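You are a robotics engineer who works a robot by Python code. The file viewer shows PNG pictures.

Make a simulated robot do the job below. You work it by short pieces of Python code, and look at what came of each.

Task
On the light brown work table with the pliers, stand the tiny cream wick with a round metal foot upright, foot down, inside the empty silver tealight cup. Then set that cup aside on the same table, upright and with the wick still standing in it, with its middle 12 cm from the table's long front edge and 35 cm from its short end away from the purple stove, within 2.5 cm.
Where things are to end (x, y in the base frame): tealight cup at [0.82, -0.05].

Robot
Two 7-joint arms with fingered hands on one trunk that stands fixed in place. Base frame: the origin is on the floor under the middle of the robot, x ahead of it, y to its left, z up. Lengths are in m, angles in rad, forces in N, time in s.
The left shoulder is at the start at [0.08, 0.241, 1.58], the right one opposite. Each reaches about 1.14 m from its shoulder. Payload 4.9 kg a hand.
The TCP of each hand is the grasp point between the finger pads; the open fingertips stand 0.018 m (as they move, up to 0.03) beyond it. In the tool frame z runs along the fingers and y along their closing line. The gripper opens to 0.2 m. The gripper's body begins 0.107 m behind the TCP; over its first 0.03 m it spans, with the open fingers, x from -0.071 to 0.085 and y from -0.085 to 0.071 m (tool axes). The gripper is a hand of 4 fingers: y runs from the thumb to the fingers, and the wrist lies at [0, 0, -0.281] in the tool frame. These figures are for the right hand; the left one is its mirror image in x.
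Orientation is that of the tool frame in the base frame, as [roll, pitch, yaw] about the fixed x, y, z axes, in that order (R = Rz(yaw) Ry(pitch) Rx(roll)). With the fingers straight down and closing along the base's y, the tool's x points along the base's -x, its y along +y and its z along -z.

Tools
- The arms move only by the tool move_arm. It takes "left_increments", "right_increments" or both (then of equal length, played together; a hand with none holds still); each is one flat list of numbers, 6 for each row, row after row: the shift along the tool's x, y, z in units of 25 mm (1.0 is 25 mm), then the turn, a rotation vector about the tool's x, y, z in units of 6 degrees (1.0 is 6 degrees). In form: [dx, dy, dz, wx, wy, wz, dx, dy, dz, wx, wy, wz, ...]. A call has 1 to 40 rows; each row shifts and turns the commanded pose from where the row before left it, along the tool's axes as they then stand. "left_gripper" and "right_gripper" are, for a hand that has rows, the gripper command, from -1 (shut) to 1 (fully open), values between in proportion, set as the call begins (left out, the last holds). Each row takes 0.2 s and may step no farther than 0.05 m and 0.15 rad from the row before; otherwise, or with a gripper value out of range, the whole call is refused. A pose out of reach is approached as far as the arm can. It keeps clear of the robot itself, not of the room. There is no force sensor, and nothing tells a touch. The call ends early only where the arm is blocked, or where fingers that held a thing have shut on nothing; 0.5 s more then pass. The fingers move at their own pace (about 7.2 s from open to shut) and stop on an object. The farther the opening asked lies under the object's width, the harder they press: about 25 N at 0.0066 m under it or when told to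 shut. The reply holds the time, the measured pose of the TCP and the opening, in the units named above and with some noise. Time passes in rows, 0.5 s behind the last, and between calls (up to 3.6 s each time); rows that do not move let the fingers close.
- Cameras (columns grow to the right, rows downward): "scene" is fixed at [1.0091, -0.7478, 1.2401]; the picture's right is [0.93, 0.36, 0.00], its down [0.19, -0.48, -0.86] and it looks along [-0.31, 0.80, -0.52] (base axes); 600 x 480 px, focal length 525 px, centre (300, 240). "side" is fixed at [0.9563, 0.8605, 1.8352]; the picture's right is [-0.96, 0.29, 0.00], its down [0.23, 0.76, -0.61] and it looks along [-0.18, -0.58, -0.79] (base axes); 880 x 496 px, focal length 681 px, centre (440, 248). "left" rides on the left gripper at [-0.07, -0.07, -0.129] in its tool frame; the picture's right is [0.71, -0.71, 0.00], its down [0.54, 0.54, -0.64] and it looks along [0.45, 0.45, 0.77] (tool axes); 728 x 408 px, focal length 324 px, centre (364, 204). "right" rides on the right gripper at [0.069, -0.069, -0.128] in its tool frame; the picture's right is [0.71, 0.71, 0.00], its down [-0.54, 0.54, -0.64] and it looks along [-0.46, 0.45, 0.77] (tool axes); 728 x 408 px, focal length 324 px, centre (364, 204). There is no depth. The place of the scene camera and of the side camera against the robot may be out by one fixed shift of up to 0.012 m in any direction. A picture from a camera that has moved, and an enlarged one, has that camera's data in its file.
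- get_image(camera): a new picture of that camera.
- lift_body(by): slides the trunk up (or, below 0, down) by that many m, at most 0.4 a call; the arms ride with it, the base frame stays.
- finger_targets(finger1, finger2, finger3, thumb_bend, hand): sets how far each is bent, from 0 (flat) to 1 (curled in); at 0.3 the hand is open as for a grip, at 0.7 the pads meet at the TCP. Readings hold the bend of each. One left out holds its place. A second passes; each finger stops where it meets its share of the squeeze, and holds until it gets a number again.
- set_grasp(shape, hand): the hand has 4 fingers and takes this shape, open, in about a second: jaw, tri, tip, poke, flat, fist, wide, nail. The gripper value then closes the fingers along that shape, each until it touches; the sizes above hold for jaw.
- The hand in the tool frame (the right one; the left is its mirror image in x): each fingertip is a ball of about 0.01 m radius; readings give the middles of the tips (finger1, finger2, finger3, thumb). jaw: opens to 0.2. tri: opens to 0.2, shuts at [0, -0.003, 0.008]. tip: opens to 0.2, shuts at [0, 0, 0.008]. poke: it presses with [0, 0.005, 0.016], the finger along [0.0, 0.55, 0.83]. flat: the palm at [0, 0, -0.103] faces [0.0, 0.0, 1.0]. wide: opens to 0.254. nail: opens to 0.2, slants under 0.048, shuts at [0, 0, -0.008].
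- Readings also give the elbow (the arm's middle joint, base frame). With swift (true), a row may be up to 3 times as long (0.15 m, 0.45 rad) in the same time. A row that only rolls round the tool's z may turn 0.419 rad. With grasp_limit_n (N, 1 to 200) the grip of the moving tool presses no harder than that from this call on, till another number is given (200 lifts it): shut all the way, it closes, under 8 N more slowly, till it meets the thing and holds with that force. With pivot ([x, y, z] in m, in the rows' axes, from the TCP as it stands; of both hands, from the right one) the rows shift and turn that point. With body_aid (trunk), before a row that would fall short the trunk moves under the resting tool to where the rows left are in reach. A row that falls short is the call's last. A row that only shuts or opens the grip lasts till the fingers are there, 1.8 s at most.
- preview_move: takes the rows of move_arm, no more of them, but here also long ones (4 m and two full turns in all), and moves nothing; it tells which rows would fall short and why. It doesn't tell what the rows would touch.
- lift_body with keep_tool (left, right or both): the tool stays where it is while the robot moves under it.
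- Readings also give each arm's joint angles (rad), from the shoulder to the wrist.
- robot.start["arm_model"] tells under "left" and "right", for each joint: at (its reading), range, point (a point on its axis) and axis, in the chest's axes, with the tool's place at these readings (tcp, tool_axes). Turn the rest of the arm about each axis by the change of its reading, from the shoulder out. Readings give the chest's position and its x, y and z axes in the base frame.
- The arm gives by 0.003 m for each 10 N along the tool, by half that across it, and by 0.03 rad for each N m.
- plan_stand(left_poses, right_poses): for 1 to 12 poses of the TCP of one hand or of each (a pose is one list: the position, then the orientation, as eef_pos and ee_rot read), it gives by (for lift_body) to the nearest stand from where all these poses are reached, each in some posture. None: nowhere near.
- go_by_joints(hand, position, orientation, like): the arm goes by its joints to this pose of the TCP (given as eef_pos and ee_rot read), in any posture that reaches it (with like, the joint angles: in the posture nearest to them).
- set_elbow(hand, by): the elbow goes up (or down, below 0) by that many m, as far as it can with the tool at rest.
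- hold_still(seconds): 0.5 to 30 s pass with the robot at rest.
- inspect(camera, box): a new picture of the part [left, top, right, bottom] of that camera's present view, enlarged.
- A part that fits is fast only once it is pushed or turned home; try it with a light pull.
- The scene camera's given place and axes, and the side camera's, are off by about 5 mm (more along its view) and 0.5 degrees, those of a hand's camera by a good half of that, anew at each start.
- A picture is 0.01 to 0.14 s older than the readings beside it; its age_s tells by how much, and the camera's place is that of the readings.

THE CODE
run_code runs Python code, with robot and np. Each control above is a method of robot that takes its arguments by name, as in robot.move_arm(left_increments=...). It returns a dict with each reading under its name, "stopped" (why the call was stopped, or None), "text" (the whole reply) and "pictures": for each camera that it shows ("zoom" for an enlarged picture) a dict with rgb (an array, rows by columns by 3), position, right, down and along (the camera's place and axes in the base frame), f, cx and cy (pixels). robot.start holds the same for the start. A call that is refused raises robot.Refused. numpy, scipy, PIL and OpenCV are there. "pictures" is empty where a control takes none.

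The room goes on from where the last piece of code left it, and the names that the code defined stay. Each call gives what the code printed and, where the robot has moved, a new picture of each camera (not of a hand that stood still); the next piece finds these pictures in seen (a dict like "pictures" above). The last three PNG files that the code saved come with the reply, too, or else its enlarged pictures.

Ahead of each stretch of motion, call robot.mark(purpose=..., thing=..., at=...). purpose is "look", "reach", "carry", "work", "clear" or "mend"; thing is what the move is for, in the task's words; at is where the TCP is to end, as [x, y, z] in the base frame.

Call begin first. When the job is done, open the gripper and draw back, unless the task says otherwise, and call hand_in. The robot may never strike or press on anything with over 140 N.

Request:
begin()

```text
The code runs in /workdir/runs/start0.
clock: 0.0
left_eef_pos: [0.5802, 0.3698, 0.9988]
left_ee_rot: [3.141, -0.001, -3.142]
left_grip_width: 0.2001
left_shape: jaw
left_bend: [0.3, 0.3, 0.3, 0.3]
left_fingertips: [[-0.1101, 0.0001, 0.008], [-0.0001, 0.1103, 0.008], [0.1092, -0.0001, 0.008], [0.0001, -0.1104, 0.008]]
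left_joint angles: [0.152, 0.176, 0.115, 1.829, -0.021, -2.002, 1.295]
left_elbow: [0.1955, 0.2643, 1.1475]
right_eef_pos: [0.5565, -0.1884, 0.9419]
right_ee_rot: [-3.141, -0.002, -3.141]
right_grip_width: 0.1998
right_shape: jaw
right_bend: [0.3, 0.3, 0.3, 0.3]
right_fingertips: [[0.1085, 0.0003, 0.0084], [0.0006, 0.1083, 0.0082], [-0.1088, 0.0001, 0.0081], [-0.0001, -0.1099, 0.0074]]
right_joint angles: [-0.049, 0.065, -0.066, 1.822, 0.003, -1.885, -1.456]
right_elbow: [0.1484, -0.2365, 1.1366]
trunk travel left (down, up): [-0.598, 0.242]
chest position: [0.0051, -0.0005, 1.58]
chest axes: [[1.0, -0.0002, -0.0032], [0.0002, 1.0, -0.0005], [0.0032, 0.0005, 1.0]]
at 0 s; pictures: scene, right, left, side
```

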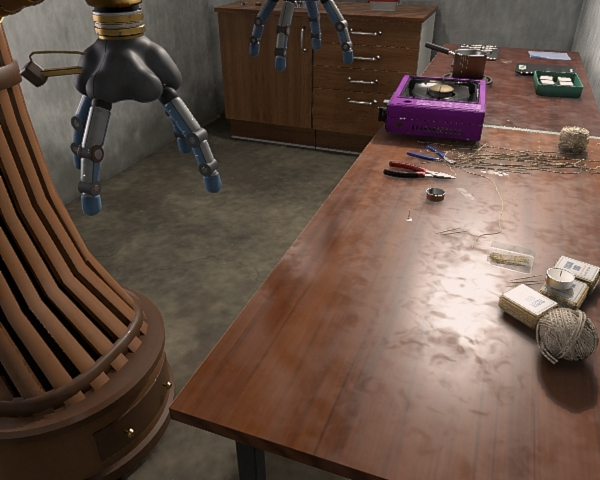

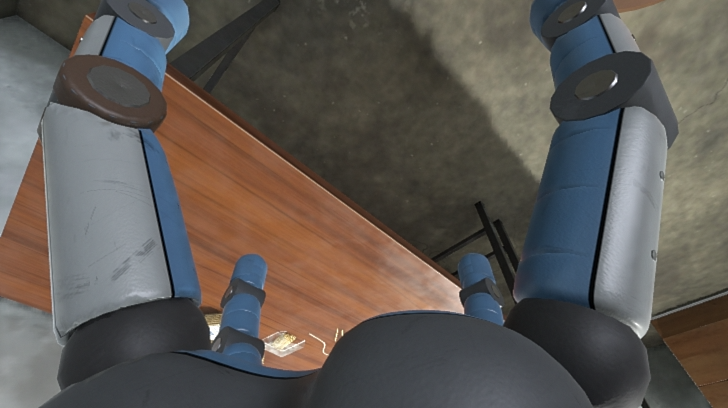

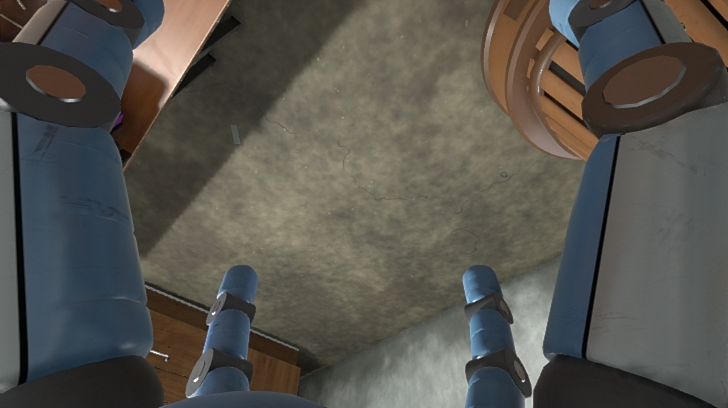

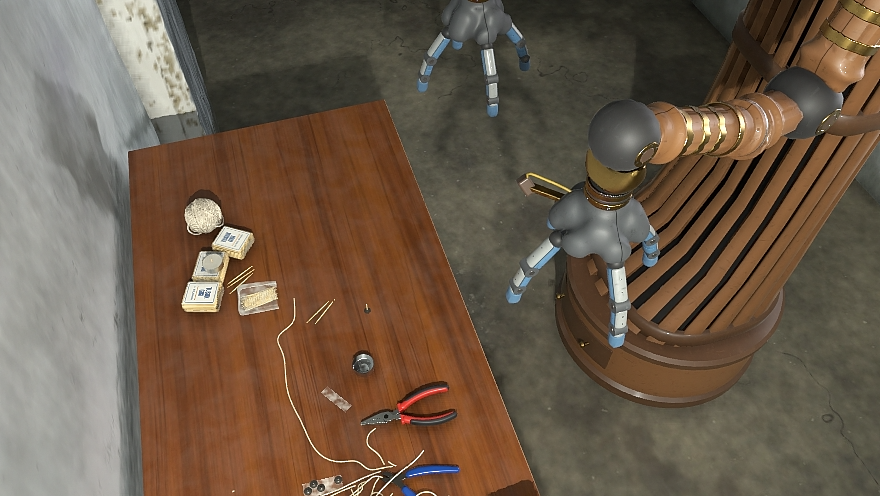

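```python
import numpy as np
from PIL import Image
print(robot.start.keys())
print(robot.start["arm_model"])
for k,v in robot.start["pictures"].items():
    print(k,{a:b for a,b in v.items() if a!='rgb'})
a=robot.inspect(camera="scene",box=[385,170,465,234])
b=robot.inspect(camera="side",box=[320,290,410,385])
for n,r in (('a',a),('b',b)):
    z=r['pictures']['zoom']; print({a:b for a,b in z.items() if a!='rgb'}, z['rgb'].shape)
    Image.fromarray(z['rgb']).save(n+'.png')
```

```text
dict_keys(['stopped', 'text', 'clock', 'left_eef_pos', 'left_ee_rot', 'left_grip_width', 'left_shape', 'left_bend', 'left_fingertips', 'left_joint angles', 'left_elbow', 'right_eef_pos', 'right_ee_rot', 'right_grip_width', 'right_shape', 'right_bend', 'right_fingertips', 'right_joint angles', 'right_elbow', 'trunk travel left (down, up)', 'chest position', 'chest axes', 'pictures', 'arm_model'])
{'left': {'at': [0.15149, 0.17628, 0.11589, 1.82823, -0.02164, -2.00119, 1.29591], 'range': [[-1.8675, 1.8675], [-1.15192, 2.16421], [-2.56563, 2.56563], [0.03491, 2.56563], [-2.86234, 2.86234], [-2.00713, 2.00713], [-3.00197, 3.00197]], 'point': [[0.0745, 0.2402, 0.1108], [0.0749, 0.2402, 0.0005], [0.0986, 0.2438, -0.1315], [0.1932, 0.2631, -0.4322], [0.3255, 0.2995, -0.4139], [0.5704, 0.3686, -0.2954], [0.5707, 0.3687, -0.3654]], 'axis': [[-0.0032, -0.0005, 1.0], [0.1509, -0.9885, 0.0], [-0.1766, -0.0269, 0.9839], [0.2624, -0.9647, 0.0207], [-0.8724, -0.2464, -0.4221], [0.2713, -0.9625, 0.001], [-0.0054, -0.0005, 1.0]], 'slides': [False, False, False, False, False, False, False], 'tcp': [0.5719, 0.3688, -0.5761], 'tool_axes': [[-1.0, 0.0002, -0.0054], [0.0002, 1.0, 0.0005], [0.0054, 0.0005, -1.0]]}, 'right': {'at': [-0.048, 0.06475, -0.0665, 1.8223, 0.00419, -1.88478, -1.45491], 'range': [[-1.8675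, 1.8675], [-1.15192, 2.16421], [-2.56563, 2.56563], [0.03491, 2.56563], [-2.86234, 2.86234], [-2.00713, 2.00713], [-3.00197, 3.00197]], 'point': [[0.0745, -0.2417, 0.1106], [0.0749, -0.2417, 0.0003], [0.084, -0.2412, -0.1336], [0.1463, -0.2353, -0.4431], [0.2838, -0.2195, -0.4409], [0.5485, -0.1887, -0.3528], [0.5489, -0.1887, -0.4228]], 'axis': [[0.0032, 0.0005, -1.0], [0.048, -0.9988, -0.0003], [0.0679, 0.0036, -0.9977], [0.1141, -0.9935, 0.0042], [0.9431, 0.1097, 0.314], [0.1154, -0.9933, 0.0003], [0.0055, 0.0004, -1.0]], 'slides': [False, False, False, False, False, False, False], 'tcp': [0.5501, -0.1886, -0.6335], 'tool_axes': [[-1.0, 0.0003, -0.0055], [0.0003, 1.0, 0.0004], [0.0055, 0.0004, -1.0]]}}
scene {'position': array([ 1.0091, -0.7478,  1.2401]), 'right': array([0.9326, 0.3608, 0.    ]), 'down': array([ 0.1862, -0.4812, -0.8566]), 'along': array([-0.3091,  0.7989, -0.516 ]), 'f': 524.8, 'cx': 300.0, 'cy': 240.0, 'age_s': 0.039}
right {'position': array([ 0.4871, -0.2577,  1.0721]), 'right': array([-0.7057,  0.7085, -0.0012]), 'down': array([0.5417, 0.5407, 0.6436]), 'along': array([ 0.4567,  0.4536, -0.7653]), 'f': 323.7, 'cx': 364.0, 'cy': 204.0, 'age_s': 0.026}
left {'position': array([0.6471, 0.3002, 1.128 ]), 'right': array([-0.707 , -0.7072,  0.0018]), 'down': array([-0.541 ,  0.5424,  0.6429]), 'along': array([-0.4557,  0.4535, -0.766 ]), 'f': 323.7, 'cx': 364.0, 'cy': 204.0, 'age_s': 0.025}
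side {'position': array([0.9563, 0.8605, 1.8352]), 'right': array([-0.9561,  0.2932,  0.    ]), 'down': array([ 0.233 ,  0.7598, -0.607 ]), 'along': array([-0.178 , -0.5803, -0.7947]), 'f': 681.4, 'cx': 440.0, 'cy': 248.0, 'age_s': 0.085}
{'position': array([ 1.0091, -0.7478,  1.2401]), 'right': array([0.9326, 0.3608, 0.    ]), 'down': array([ 0.1862, -0.4812, -0.8566]), 'along': array([-0.3091,  0.7989, -0.516 ]), 'f': 3936.0, 'cx': -637.5, 'cy': 525.0, 'age_s': 0.039} (480, 600, 3)
{'position': array([0.9563, 0.8605, 1.8352]), 'right': array([-0.9561,  0.2932,  0.    ]), 'down': array([ 0.233 ,  0.7598, -0.607 ]), 'along': array([-0.178 , -0.5803, -0.7947]), 'f': 3557.5, 'cx': 831.6, 'cy': -219.3, 'age_s': 0.085} (496, 880, 3)
at 0 s; pictures: a.png, b.png
```

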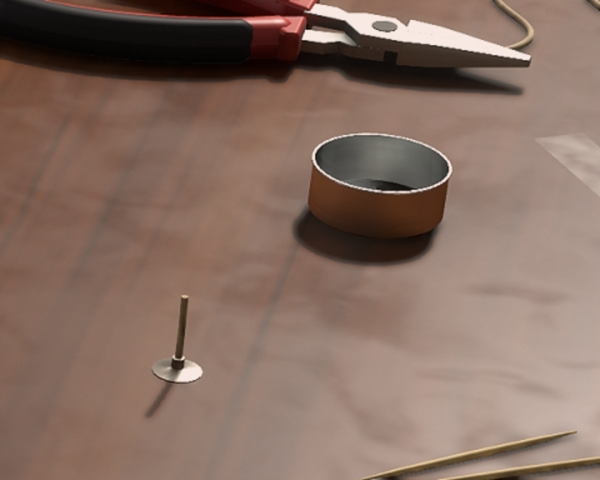

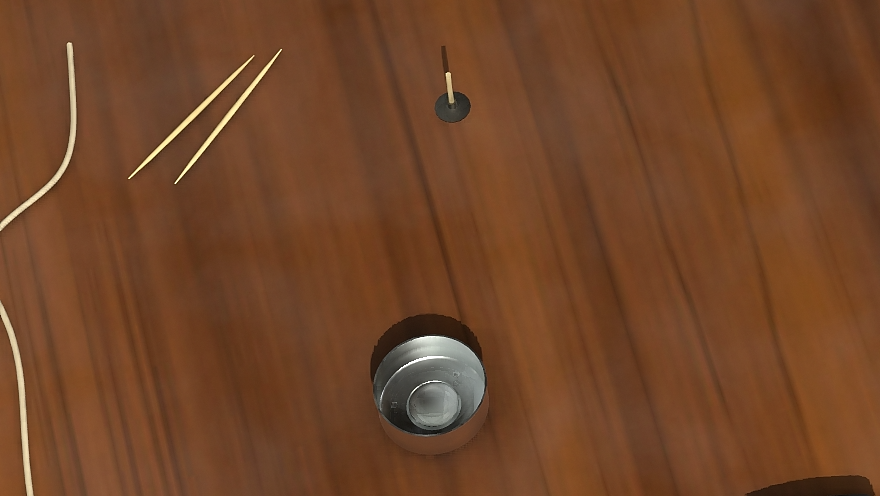

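```python
def ray(c,u,v):
    d=np.array(c['along'])+np.array(c['right'])*(u-c['cx'])/c['f']+np.array(c['down'])*(v-c['cy'])/c['f']
    return np.array(c['position']),d/np.linalg.norm(d)
def tri(*rs):
    A=np.zeros((3,3));B=np.zeros(3)
    for p,d in rs:
        M=np.eye(3)-np.outer(d,d);A+=M;B+=M@p
    x=np.linalg.solve(A,B)
    return x,[np.linalg.norm(np.cross(x-p,d)) for p,d in rs]
def onz(c,u,v,z):
    p,d=ray(c,u,v);return p+d*(z-p[2])/d[2]
def proj(c,x):
    q=np.array(x)-c['position'];w=q@c['along']
    return np.array([c['cx']+c['f']*(q@c['right'])/w,c['cy']+c['f']*(q@c['down'])/w])
np.set_printoptions(precision=4,suppress=True)
A=a['pictures']['zoom'];B=b['pictures']['zoom']
print('foot',tri(ray(A,177.5,371),ray(B,452.5,107)))
print('top',tri(ray(A,185,296),ray(B,448.5,73)))
print('rim',tri(ray(A,382,162.5),ray(B,429.5,385)))
S=robot.start['pictures']['scene'];D=robot.start['pictures']['side']
print('corner',tri(ray(S,170,409),ray(D,385,100)))
def zoom(cam,box,name):
    z=robot.inspect(camera=cam,box=[int(x) for x in box])['pictures']['zoom'];Image.fromarray(z['rgb']).save(name+'.png');return z
c1=zoom('scene',[140,380,220,444],'c1')
c2=zoom('side',[330,70,440,132],'c2')
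c3=zoom('scene',[396,205,422,226],'c3')
```

```text
foot (array([0.8845, 0.1661, 0.7459]), [np.float64(0.0016619574598952037), np.float64(0.0016619574598950152)])
top (array([0.8841, 0.1659, 0.7679]), [np.float64(0.0016000782719054407), np.float64(0.0016000782719054344)])
rim (array([0.9181, 0.2804, 0.7602]), [np.float64(0.0019077637451800748), np.float64(0.0019077637451803233)])
corner (array([ 0.7086, -0.4019,  0.7464]), [np.float64(0.0010249363877981893), np.float64(0.0010249363877979387)])
at 0 s; pictures: c1.png, c2.png, c3.png
```

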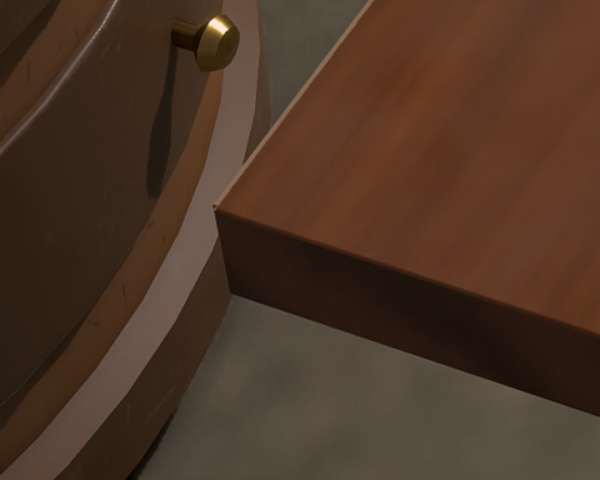

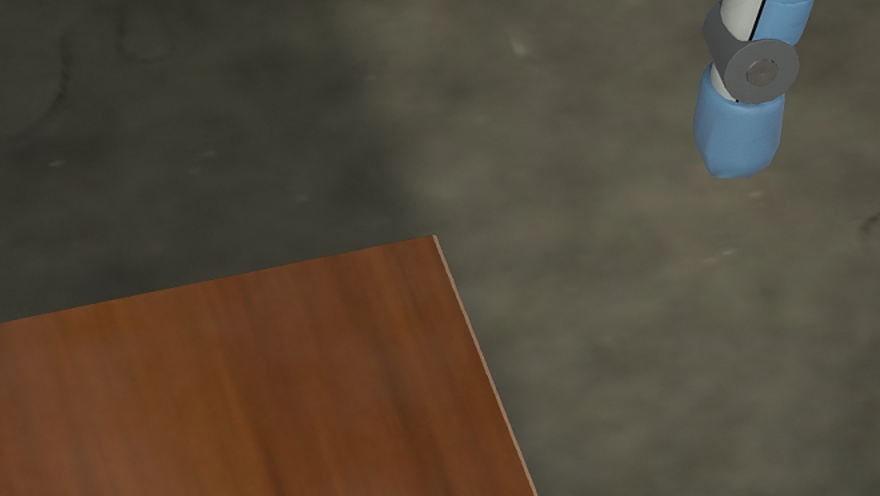

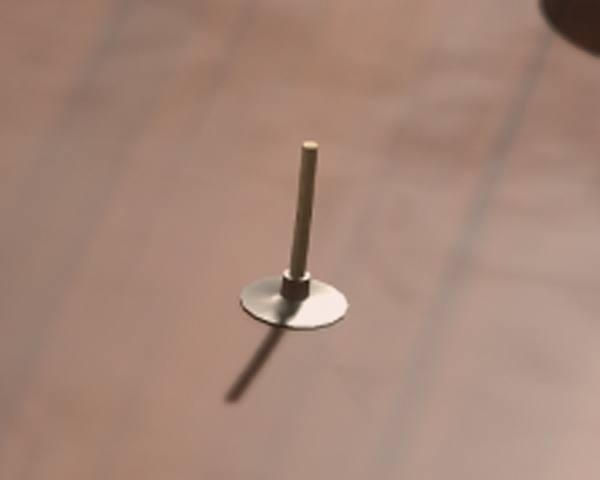

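```python
from scipy.spatial.transform import Rotation as Rot
def RR(rpy): return Rot.from_euler('xyz',rpy).as_matrix()
def tips(r,h):
    return np.array(r[h+'_eef_pos'])+np.array(r[h+'_fingertips'])@RR(r[h+'_ee_rot']).T
st=robot.start
for h in ('left','right'):
    for t in tips(st,h): print(h,t,proj(S,t),proj(D,t))
f1=zoom('scene',[60,110,240,254],'f1')
f2=zoom('side',[490,230,700,360],'f2')
f3=zoom('side',[345,345,385,381],'f3')
dn=[np.pi,0,np.pi]
print(robot.plan_stand(left_poses=[[0.878,0.167,0.77]+dn,[0.912,0.281,0.77]+dn,[0.82,-0.05,0.76]+dn,[0.912,0.281,0.81]+dn])['text'])
print(robot.plan_stand(left_poses=[[0.878,0.167,0.77]+dn])['text'])
```

```text
left [0.6903 0.3699 0.9907] [349.6303  60.3084] [515.0373 300.8774]
left [0.5803 0.4801 0.9909] [318.2369  46.8259] [616.2224 344.5868]
left [0.471  0.3697 0.9909] [256.4209  52.4313] [649.309  265.3503]
left [0.58   0.2594 0.9907] [281.914   67.2162] [555.038  228.0708]
right [ 0.448  -0.1882  0.9337] [ 83.385  164.9649] [525.9466  70.834 ]
right [ 0.5558 -0.0801  0.9336] [185.264  149.6505] [494.7301 114.777 ]
right [ 0.6653 -0.1882  0.9336] [212.4035 187.838 ] [425.5249  90.9461]
right [ 0.5567 -0.2983  0.9346] [ 92.3721 208.9712] [459.7714  48.6721]
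by: None
by: -0.5
at 0 s; pictures: scene, side, f1.png, f2.png, f3.png
```

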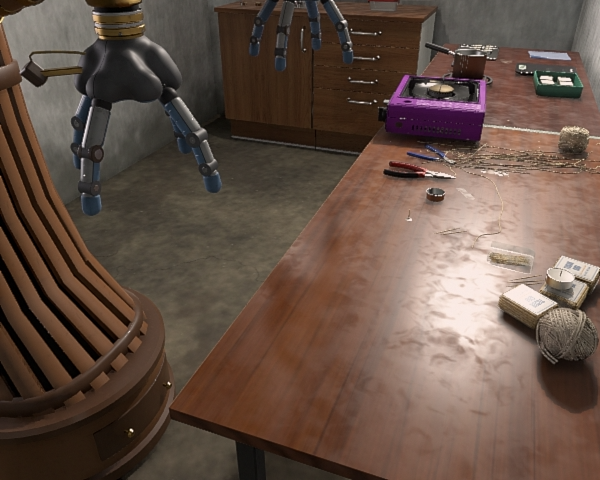

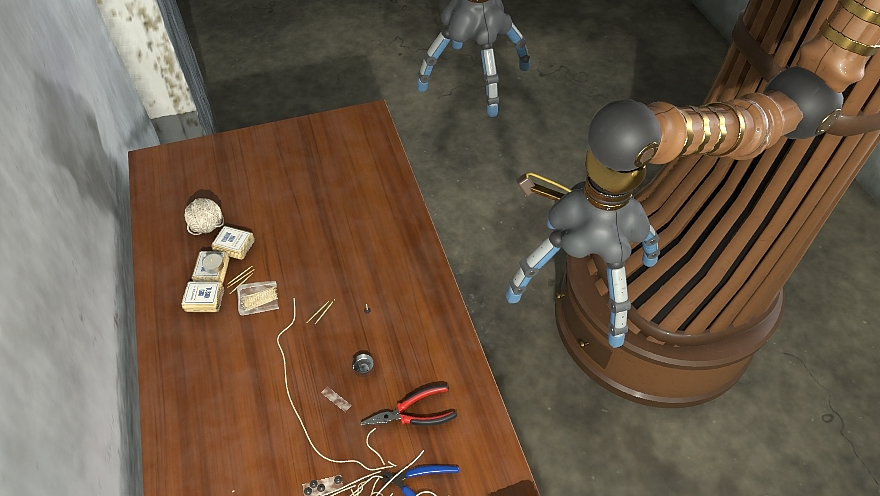

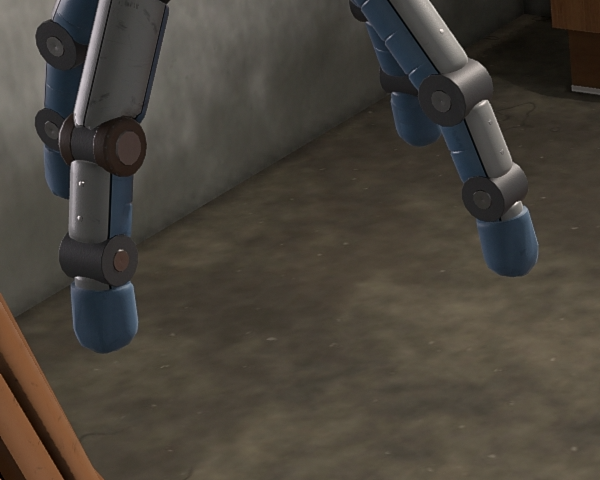

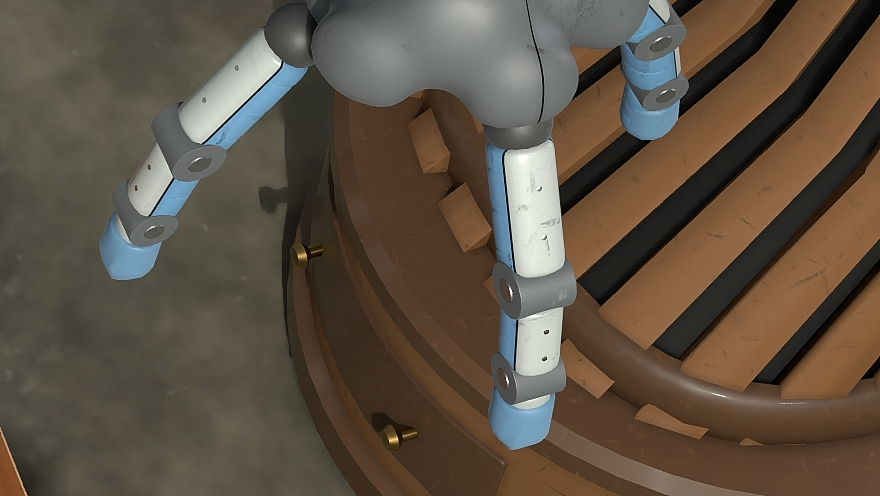

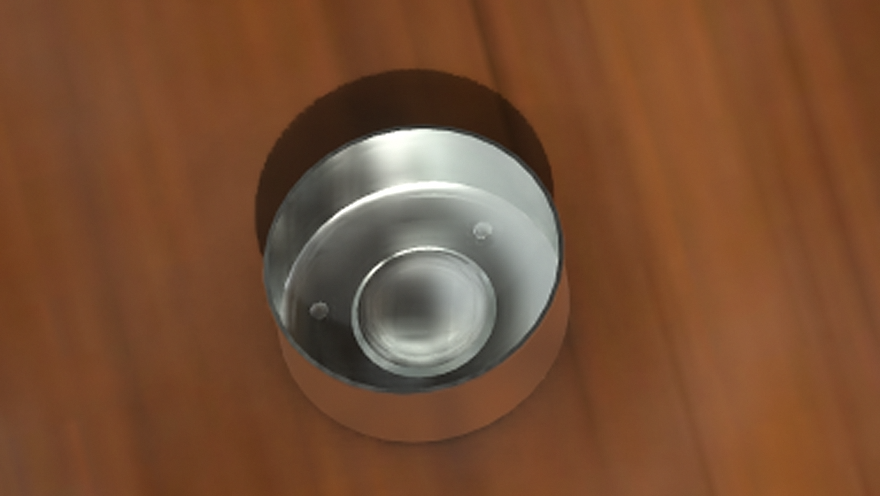

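```python
R0=RR(dn)
def ori(tilt,yaw=0,az=0):
    # lean the fingers forward (towards azimuth az) by tilt degrees; yaw of the hand about vertical
    ax=np.array([np.sin(np.radians(az)),-np.cos(np.radians(az)),0])
    return Rot.from_rotvec(ax*np.radians(tilt)).as_matrix()@Rot.from_euler('z',yaw,degrees=True).as_matrix()@R0
def rpy(R): return list(Rot.from_matrix(R).as_euler('xyz'))
print(ori(10)[:,2])
for t in (0,3,5,8,10,15,20,30):
    o=rpy(ori(t))
    out=[]
    for P in ([[0.878,0.167,0.77]],[[0.912,0.281,0.76]],[[0.82,-0.05,0.76]],[[0.878,0.167,0.77],[0.912,0.281,0.76],[0.82,-0.05,0.76],[0.912,0.281,0.81]]):
        out.append(robot.plan_stand(left_poses=[p+o for p in P])['text'])
    print(t,out)
```

```text
[ 0.1736  0.     -0.9848]
0 ['by: -0.5', 'by: None', 'by: -0.5', 'by: None']
3 ['by: -0.5', 'by: -0.5', 'by: -0.5', 'by: -0.5']
5 ['by: -0.5', 'by: -0.5', 'by: -0.5', 'by: -0.5']
8 ['by: -0.5', 'by: -0.5', 'by: -0.5', 'by: -0.5']
10 ['by: -0.5', 'by: -0.5', 'by: -0.5', 'by: -0.5']
15 ['by: -0.5', 'by: -0.5', 'by: -0.5', 'by: -0.5']
20 ['by: -0.5', 'by: -0.5', 'by: -0.5', 'by: -0.5']
30 ['by: -0.4', 'by: -0.5', 'by: -0.4', 'by: -0.5']
at 0 s; pictures: scene, side
```

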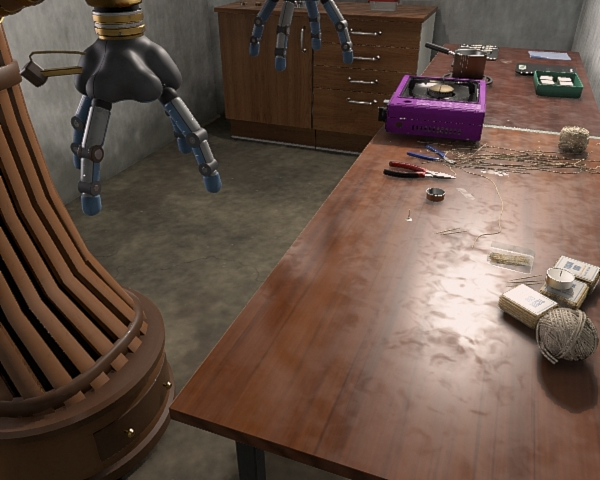

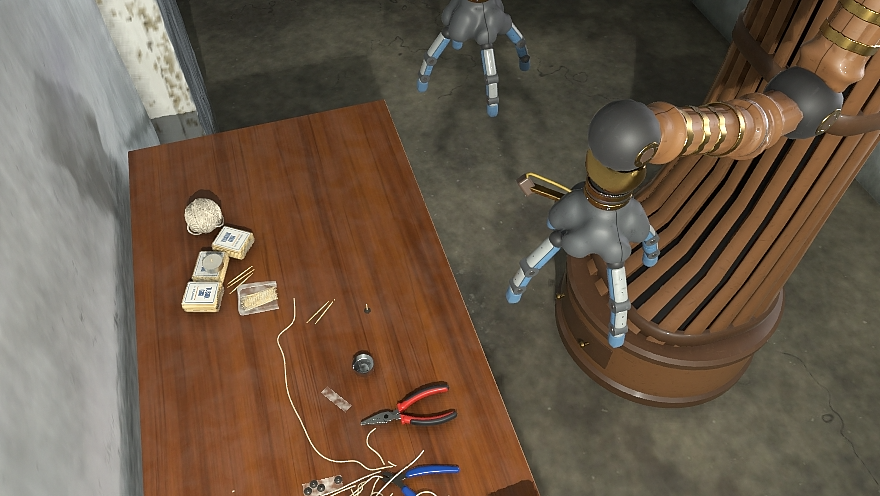

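```python
from PIL import ImageDraw
def zoomat(cam,C,x,half):
    u,v=proj(C,x);H,W=C['rgb'].shape[:2]
    hw=half*W/H
    l=int(np.clip(u-hw,0,W-2*hw));t=int(np.clip(v-half,0,H-2*half))
    return robot.inspect(camera=cam,box=[l,t,int(l+2*hw),int(t+2*half)])['pictures']['zoom']
def ball(dr,c,x,r=0.01,col='red'):
    u,v=proj(c,x);q=np.array(x)-c['position'];rp=c['f']*r/(q@c['along'])
    d=q/np.linalg.norm(q);e1=np.cross(d,[0.3,0.2,1]);e1/=np.linalg.norm(e1);e2=np.cross(d,e1)
    pts=[tuple(proj(c,np.array(x)+r*(np.cos(a)*e1+np.sin(a)*e2))) for a in np.linspace(0,2*np.pi,50)]
    dr.line(pts,fill=col);dr.line([u-3,v,u+3,v],fill=col);dr.line([u,v-3,u,v+3],fill=col)
ZS={}
for cam,C in (('scene',S),('side',D)):
    sheet=Image.new('RGB',(1600,800))
    for j,h in enumerate(('left','right')):
        for i,t in enumerate(tips(st,h)):
            z=zoomat(cam,C,t,25);ZS[cam,h,i]=z
            im=Image.fromarray(z['rgb']);dr=ImageDraw.Draw(im);ball(dr,z,t)
            u,v=proj(z,t)
            sheet.paste(im.crop((int(u-200),int(v-240),int(u+200),int(v+160))),(400*i,400*j))
    sheet.save(cam+'_tips.png')
```

```text
at 0 s; pictures: scene_tips.png, side_tips.png
```

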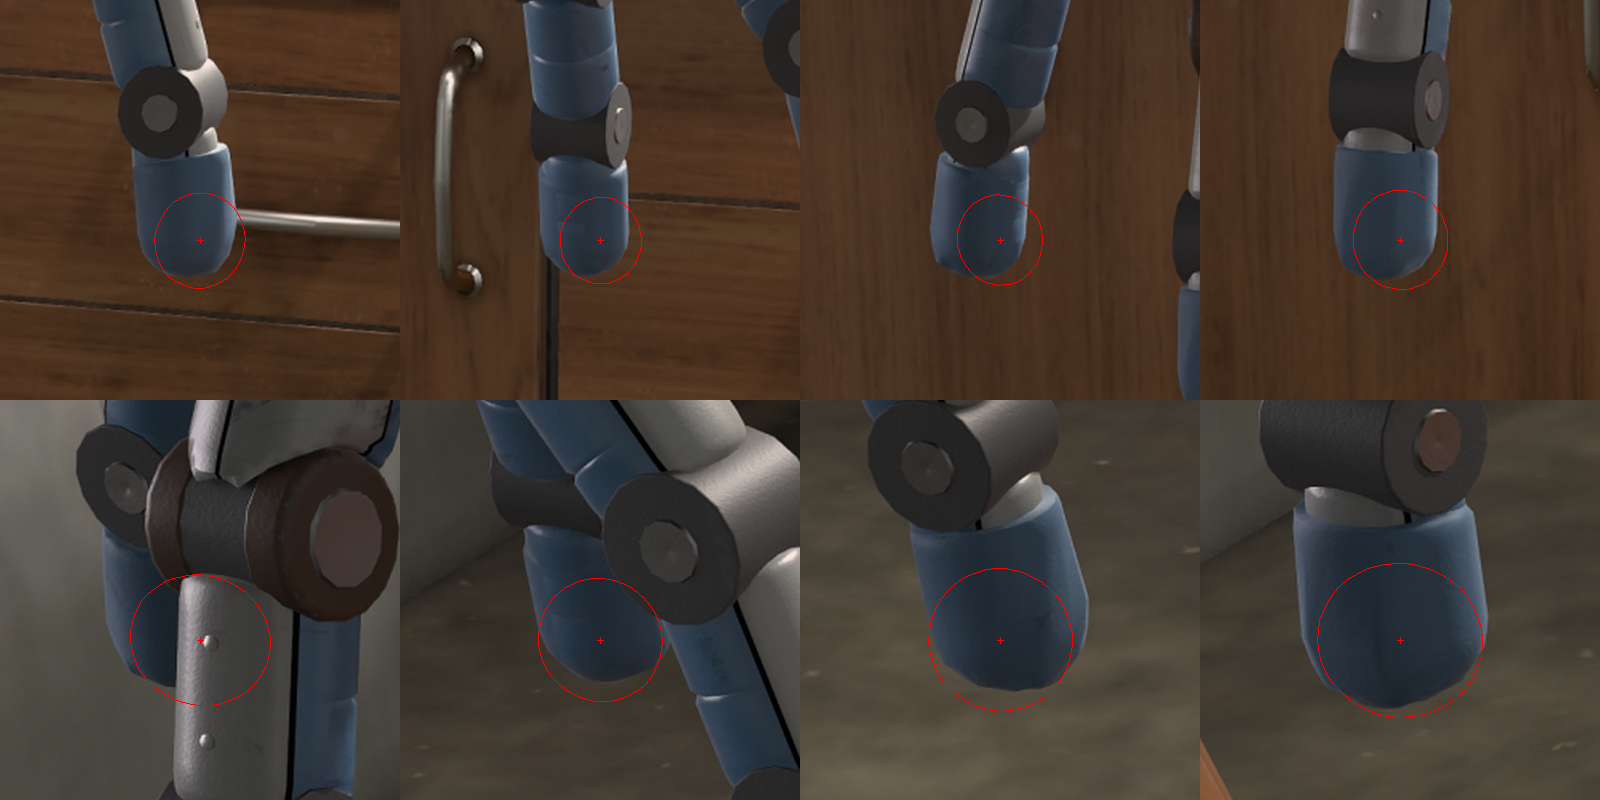

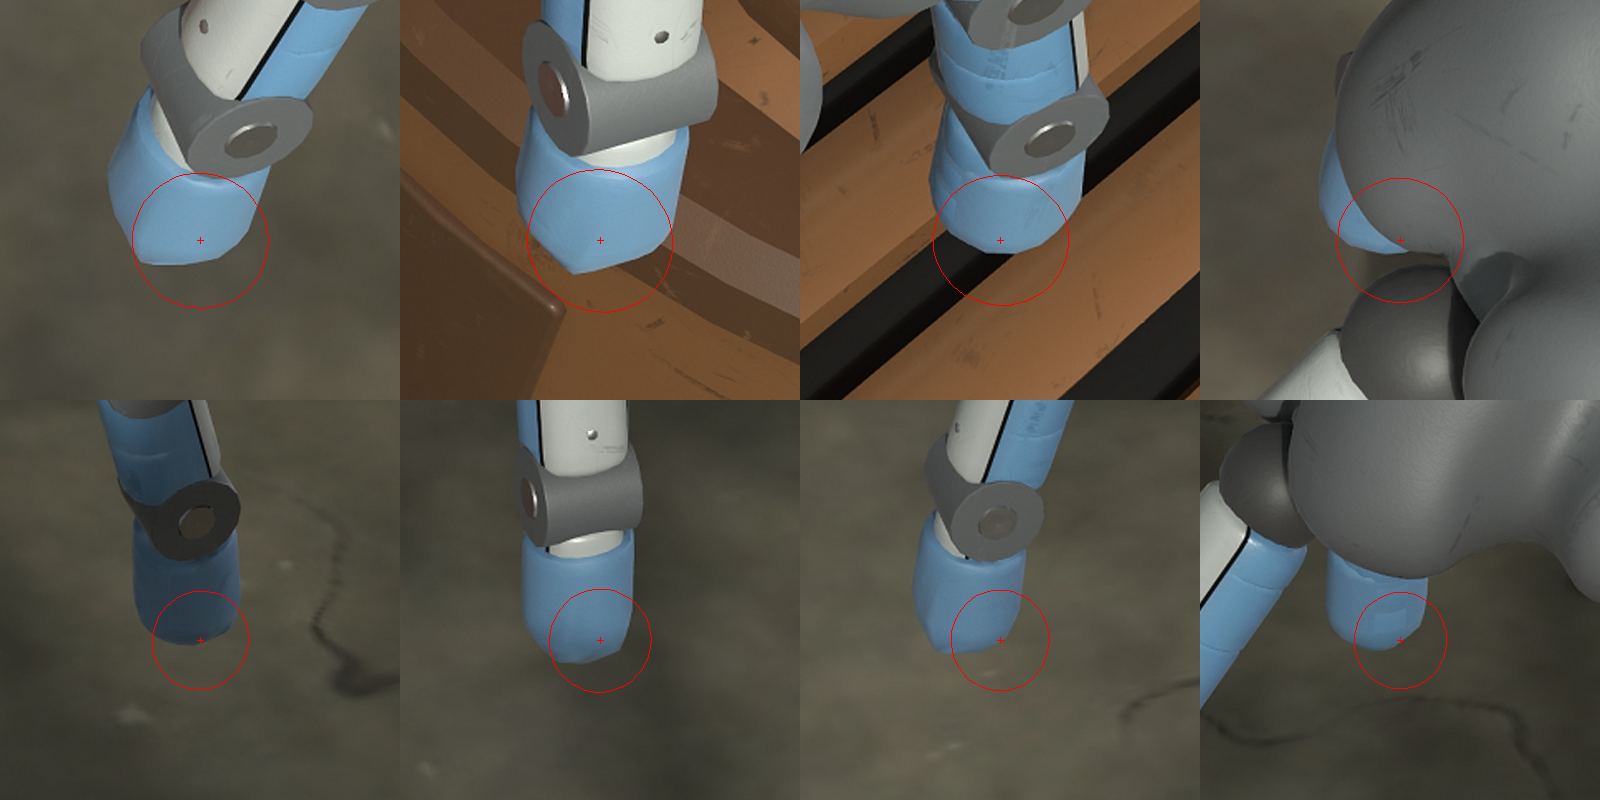

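```python
from scipy.optimize import least_squares
M=robot.start['arm_model']['left']
def fk(q):
    Rr=np.eye(3);t=np.zeros(3);pts=[]
    for i in range(7):
        ax=np.array(M['axis'][i]);ax/=np.linalg.norm(ax);p=np.array(M['point'][i])
        pts.append(Rr@p+t)
        Ri=Rot.from_rotvec(ax*(q[i]-M['at'][i])).as_matrix()
        t=Rr@(p-Ri@p)+t;Rr=Rr@Ri
    return Rr@np.array(M['tcp'])+t,Rr@np.array(M['tool_axes']).T,pts
lo,hi=np.array(M['range']).T
CA=np.array(st['chest axes']).T
def ik(p,R,by,q0=None):
    q0=np.array(M['at']) if q0 is None else np.array(q0)
    cp=np.array(st['chest position'])+[0,0,by]
    def res(q):
        a,b,_=fk(q)
        return np.r_[(CA@a+cp-p)*1000,Rot.from_matrix((CA@b)@R.T).as_rotvec()*300,(q-q0)*0.3]
    s=least_squares(res,np.clip(q0,lo+1e-3,hi-1e-3),bounds=(lo,hi))
    return s.x,np.linalg.norm(s.fun[:6])
Rg=ori(7,35,35)
for by in (-0.42,-0.46,-0.5):
    for p in ([0.88,0.167,0.80],[0.88,0.167,0.77],[0.914,0.281,0.80],[0.914,0.281,0.76],[0.82,-0.05,0.79],[0.82,-0.05,0.76],[0.82,-0.05,0.86]):
        print(by,p,*ik(np.array(p),Rg,by))
for by in (0,-0.1,-0.2,-0.3): print(by,*ik(np.array([0.87,0.18,0.99]),Rg,by))
def circ(dr,c,x,r,col='lime'):
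    dr.line([tuple(proj(c,np.array(x)+r*np.array([np.cos(a),np.sin(a),0]))) for a in np.linspace(0,2*np.pi,80)],fill=col)
cs=zoom('scene',[418,181,453,209],'cs')
ws=zoom('side',[351,298,383,316],'ws')
```

```text
-0.42 [0.88, 0.167, 0.8] [-0.1903  0.9563  0.1447  1.0731 -0.2109 -1.9233  2.1998] 0.0008718906160654701
-0.42 [0.88, 0.167, 0.77] [-0.1889  0.9278  0.1437  1.0527 -0.2037 -1.8755  2.2078] 0.0008980230190223591
-0.42 [0.914, 0.281, 0.8] [-0.0324  1.0412  0.1415  0.9016 -0.1938 -1.8292  2.0762] 0.001217972380173554
-0.42 [0.914, 0.281, 0.76] [-0.0303  1.0084  0.1406  0.8674 -0.1871 -1.7633  2.0849] 0.001301199452364744
-0.42 [0.82, -0.05, 0.79] [-0.4738  0.9424  0.1295  1.0735 -0.2227 -1.9369  2.488 ] 0.0009232359907753009
-0.42 [0.82, -0.05, 0.76] [-0.4714  0.9149  0.1266  1.051  -0.2139 -1.8884  2.4981] 0.000953073475714306
-0.42 [0.82, -0.05, 0.86] [-0.5758  1.0398  0.3346  1.1006 -0.4329 -2.0071  2.3673] 0.0009708941077549199
-0.46 [0.88, 0.167, 0.8] [-0.1913  0.9995  0.1453  1.0901 -0.221  -1.9823  2.1895] 0.0008547290018021512
-0.46 [0.88, 0.167, 0.77] [-0.1906  0.9666  0.1449  1.0784 -0.2134 -1.9386  2.1971] 0.0008658217248600242
-0.46 [0.914, 0.281, 0.8] [-0.0333  1.081   0.1412  0.9216 -0.2006 -1.8883  2.0687] 0.0011774994156944537
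-0.46 [0.914, 0.281, 0.76] [-0.0324  1.0412  0.1415  0.9016 -0.1938 -1.8292  2.0762] 0.001217972380173554
-0.46 [0.82, -0.05, 0.79] [-0.4762  0.9844  0.1328  1.0932 -0.2353 -1.9969  2.4748] 0.0009014215348862466
-0.46 [0.82, -0.05, 0.76] [-0.4744  0.9523  0.1304  1.0795 -0.2258 -1.9524  2.4846] 0.0009159909706933383
-0.46 [0.82, -0.05, 0.86] [-0.6629  1.1275  0.5207  1.101  -0.6377 -2.0071  2.2632] 0.0011346027974436228
-0.5 [0.88, 0.167, 0.8] [-0.2848  1.0683  0.3358  1.0959 -0.4138 -2.0071  2.0847] 0.00094150347654221
-0.5 [0.88, 0.167, 0.77] [-0.1914  1.0112  0.1453  1.0926 -0.2236 -1.9962  2.187 ] 0.0008532514226493483
-0.5 [0.914, 0.281, 0.8] [-0.0331  1.1273  0.1399  0.9285 -0.207  -1.941   2.0623] 0.0011707312801521568
-0.5 [0.914, 0.281, 0.76] [-0.0333  1.081   0.1412  0.9216 -0.2006 -1.8883  2.0687] 0.0011774994156944537
-0.5 [0.82, -0.05, 0.79] [-0.6037  1.0616  0.3927  1.1017 -0.4934 -2.0071  2.3356] 0.00102926823541826
-0.5 [0.82, -0.05, 0.76] [-0.4935  0.9979  0.1675  1.0964 -0.2696 -2.0071  2.455 ] 0.0008472421421690676
-0.5 [0.82, -0.05, 0.86] [-0.7105  1.215   0.6337  1.0905 -0.7839 -2.0071  2.1975] 0.0012202263938435977
0 [-0.1553  0.8124  0.1313  0.7805 -0.1715 -1.4931  2.2473] 0.0015262226106120607
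-0.1 [-0.1713  0.8258  0.1419  0.9994 -0.183  -1.7216  2.2151] 0.0009624544265900846
-0.2 [-0.1794  0.8972  0.1479  1.1134 -0.2047 -1.9034  2.1863] 0.0007967695046993143
-0.3 [-0.3148  1.0407  0.4108  1.1542 -0.4774 -2.0071  2.0258] 0.0009961138923559344
at 0 s; pictures: cs.png, ws.png
```

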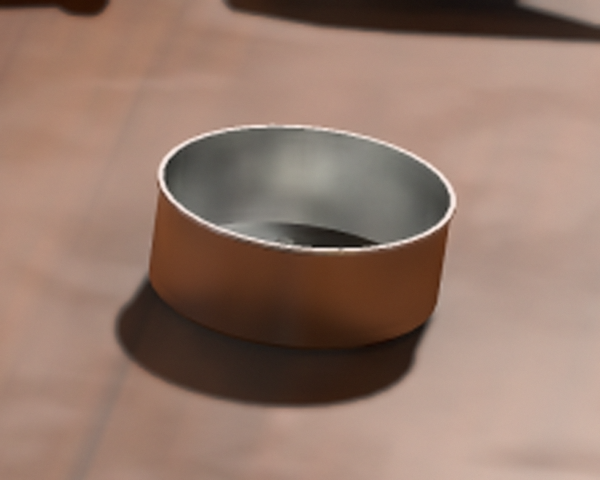

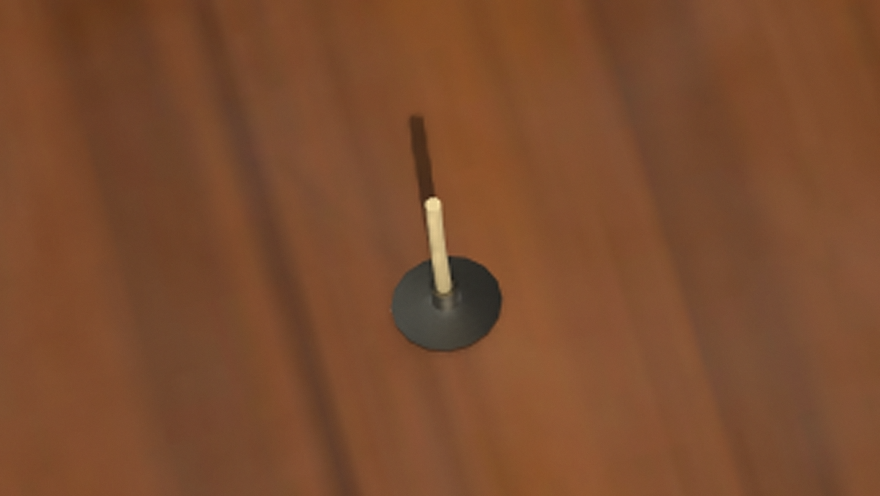

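```python
def anchor(c,uv,near):
    p,d=ray(c,*uv);return p+d*((np.array(near)-p)@d)
# cup
rc=anchor(cs,(307,188),[0.9181,0.2804,0.7602])
im=Image.fromarray(cs['rgb']);dr=ImageDraw.Draw(im);circ(dr,cs,rc,0.019);circ(dr,cs,rc-[0,0,0.015],0.019)
wf=anchor(c3,(294.5,303),[0.8845,0.1661,0.7459])
im2=Image.fromarray(c3['rgb']);dr=ImageDraw.Draw(im2);circ(dr,c3,wf,0.00625);circ(dr,c3,wf+[0,0,0.022],0.001)
sh=Image.new('RGB',(1200,480));sh.paste(im,(0,0));sh.paste(im2,(600,0));sh.save('fit.png')

def rows_between(p0,Ra,path):
    out=[];p=np.array(p0,float);R=Ra
    for q,Q in path:
        out+=list(R.T@(np.array(q)-p)/0.025)+list(Rot.from_matrix(R.T@Q).as_rotvec()/np.radians(6))
        p=np.array(q,float);R=Q
    return [float(x) for x in out]
def ease(n): 
    s=np.arange(1,n+1)/n;return 0.5-0.5*np.cos(np.pi*s)
def line(p0,Ra,p1,Rb,n):
    w=Rot.from_matrix(Ra.T@Rb).as_rotvec()
    return [(np.array(p0)+(np.array(p1)-np.array(p0))*s,Ra@Rot.from_rotvec(w*s).as_matrix()) for s in ease(n)]
Rg=ori(7,38,38)
p0=np.array(st['left_eef_pos']);Ra=RR(st['left_ee_rot'])
P1=np.array([0.878,0.168,0.99])
rows=rows_between(p0,Ra,line(p0,Ra,P1,Rg,22))
print(robot.preview_move(left_increments=rows)['text'])
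for t in (7,):
  for p in ([0.914,0.281,0.76],[0.82,-0.05,0.76]):
    print(robot.plan_stand(left_poses=[p+rpy(Rg)])['text'])
for uv in ((385,100),(538,495),(460,293)): print(onz(D,*uv,0.7464))
for uv in ((170,409),(372,140),(390,479)): print(onz(S,*uv,0.7464))
```

```text
every row is in reach
left fingertips at the last pose, as now bent (base frame): [[0.962, 0.235, 0.997], [0.808, 0.255, 0.984], [0.79, 0.101, 0.971], [0.944, 0.081, 0.984]]
by: -0.5
by: -0.5
[ 0.7076 -0.4026  0.7464]
[0.7084 0.5786 0.7464]
[0.7076 0.1803 0.7464]
[ 0.7097 -0.402   0.7464]
[0.7059 0.5678 0.7464]
[ 0.974  -0.3982  0.7464]
at 0 s; pictures: scene, side, fit.png
```

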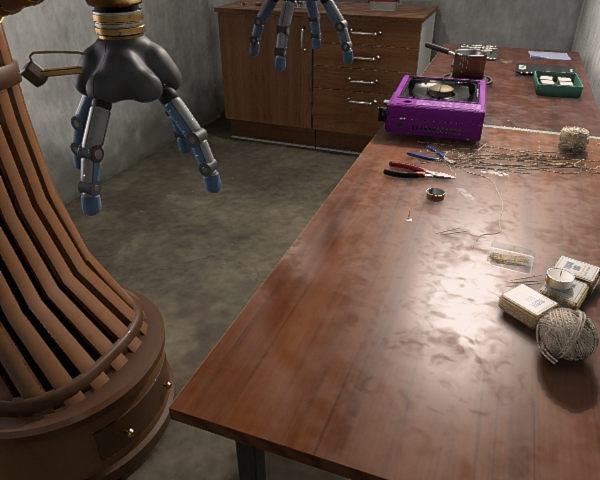

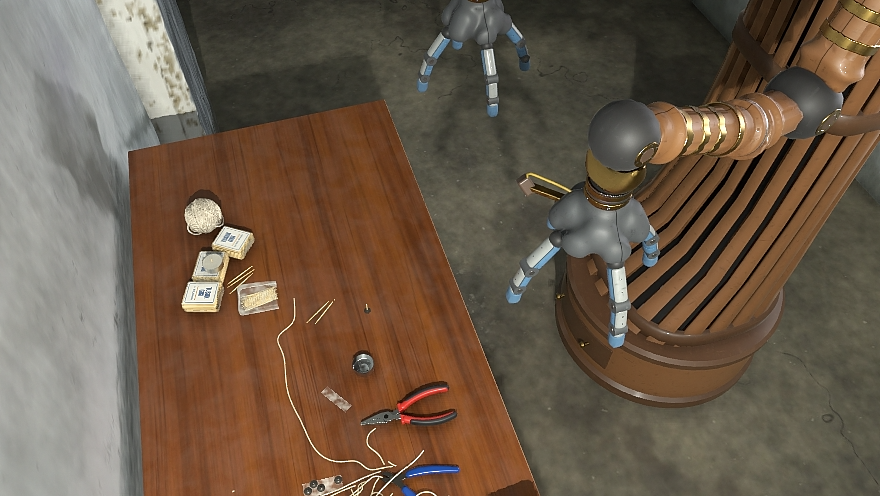

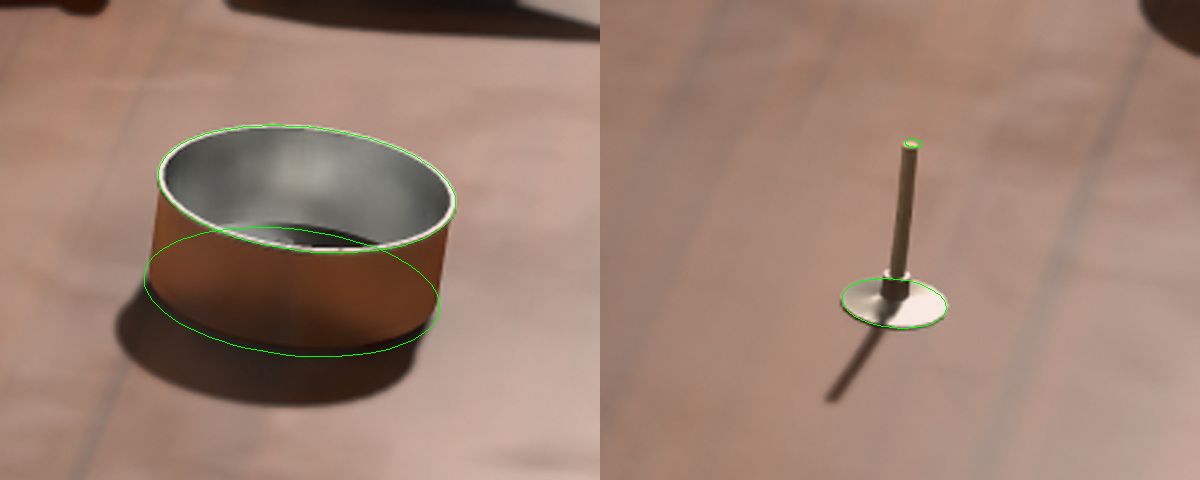

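```python
robot.mark(purpose='reach',thing='tiny cream wick',at=[0.879,0.167,0.769])
r=robot.set_grasp(shape='tip',hand='left');print(r['text'])
r=robot.move_arm(left_increments=rows,left_gripper=-0.76);print(r['text'])
r1=r
```

```text
clock: 0.9
left_eef_pos: [0.5803, 0.37, 0.9989]
left_ee_rot: [-3.141, -0.001, -3.142]
left_grip_width: 0.2001
left_shape: tip
left_bend: [0.0, 0.3, 0.0, 0.3]
left_fingertips: [[-0.1441, -0.0006, -0.0119], [-0.0001, 0.1103, 0.008], [0.1441, 0.0005, -0.0121], [0.0001, -0.1104, 0.008]]
left_joint angles: [0.152, 0.178, 0.117, 1.827, -0.021, -2.002, 1.295]
left_elbow: [0.1955, 0.2643, 1.1475]
right_eef_pos: [0.5567, -0.1882, 0.9422]
right_ee_rot: [-3.14, -0.002, -3.141]
right_grip_width: 0.1998
right_shape: jaw
right_bend: [0.3, 0.3, 0.3, 0.3]
right_fingertips: [[0.1085, 0.0003, 0.0084], [0.0006, 0.1083, 0.0082], [-0.1088, 0.0001, 0.0081], [-0.0001, -0.1099, 0.0074]]
right_joint angles: [-0.049, 0.066, -0.066, 1.822, 0.003, -1.887, -1.454]
right_elbow: [0.1484, -0.2365, 1.1366]
trunk travel left (down, up): [-0.598, 0.242]
chest position: [0.0051, -0.0005, 1.58]
chest axes: [[1.0, 0.0, -0.0032], [0.0, 1.0, -0.0005], [0.0032, 0.0005, 1.0]]
clock: 6.3
left_eef_pos: [0.8754, 0.1688, 0.9918]
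left_ee_rot: [3.141, 0.123, -2.481]
left_grip_width: 0.0234
left_shape: tip
left_bend: [0.0, 0.65, 0.0, 0.65]
left_fingertips: [[-0.1462, 0.0002, -0.0138], [-0.0002, 0.0209, 0.0082], [0.1461, 0.0006, -0.013], [-0.0002, -0.022, 0.0072]]
left_joint angles: [-0.171, 0.817, 0.122, 0.789, -0.173, -1.508, 2.318]
left_elbow: [0.4293, 0.1869, 1.3036]
right_eef_pos: [0.5572, -0.1891, 0.9435]
right_ee_rot: [-3.141, -0.002, -3.141]
right_grip_width: 0.1998
right_shape: jaw
right_bend: [0.3, 0.3, 0.3, 0.3]
right_fingertips: [[0.1085, 0.0003, 0.0084], [0.0006, 0.1083, 0.0082], [-0.1088, 0.0001, 0.0081], [-0.0001, -0.1099, 0.0074]]
right_joint angles: [-0.049, 0.063, -0.066, 1.827, 0.003, -1.887, -1.454]
right_elbow: [0.1513, -0.2318, 1.1367]
left joints allow a turn about the tool's z of: [5.585, -0.698]
trunk travel left (down, up): [-0.598, 0.242]
chest position: [0.0082, -0.0004, 1.579]
chest axes: [[1.0, 0.0, -0.0045], [0.0, 1.0, 0.0002], [0.0045, -0.0002, 1.0]]
at 6 s; pictures: scene, left, side
```

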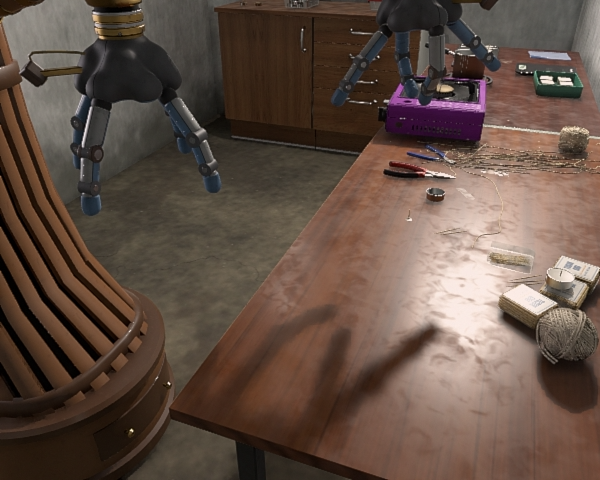

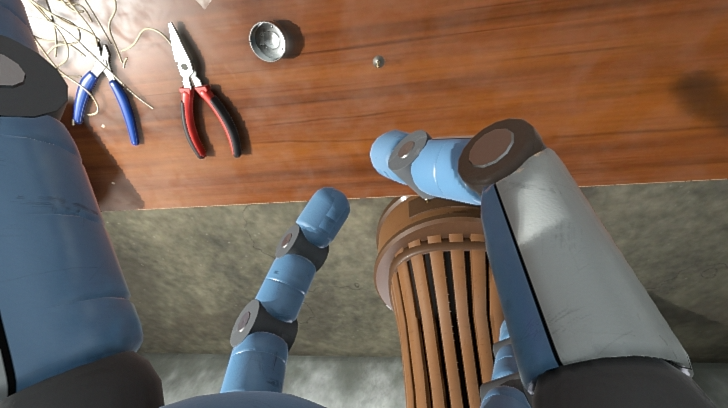

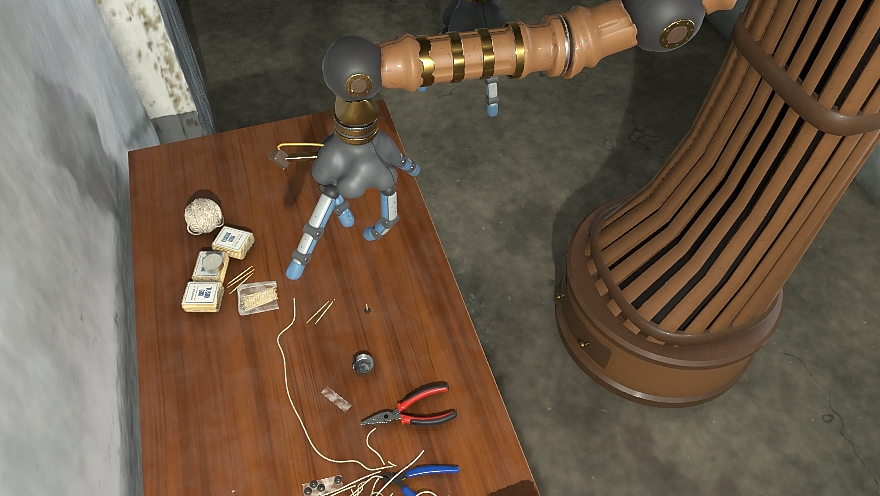

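```python
L1=seen['left'];print({a:b for a,b in L1.items() if a!='rgb'})
h1=zoom('left',[236,5,406,100],'h1')
h1f=zoom('left',[270,115,490,255],'h1f')
im=Image.fromarray(h1f['rgb']);dr=ImageDraw.Draw(im)
rr=robot.get_image(camera='left');print(rr.keys());print(rr['text'])
for t in tips(r1,'left')[[1,3]]: ball(dr,h1f,t)
im.save('h1f.png')
s1=zoom('scene',[380,55,455,115],'s1')
im=Image.fromarray(s1['rgb']);dr=ImageDraw.Draw(im)
for t in tips(r1,'left')[[1,3]]: ball(dr,s1,t)
im.save('s1.png')
```

```text
{'position': array([0.9598, 0.1464, 1.1291]), 'right': array([-0.1192, -0.9891, -0.0867]), 'down': array([-0.8184,  0.0484,  0.5726]), 'along': array([-0.5621,  0.1392, -0.8152]), 'f': 323.7, 'cx': 364.0, 'cy': 204.0, 'age_s': 0.032}
dict_keys(['stopped', 'text', 'taken', 'pictures'])
taken
at 6 s; pictures: h1.png, h1f.png, s1.png
```

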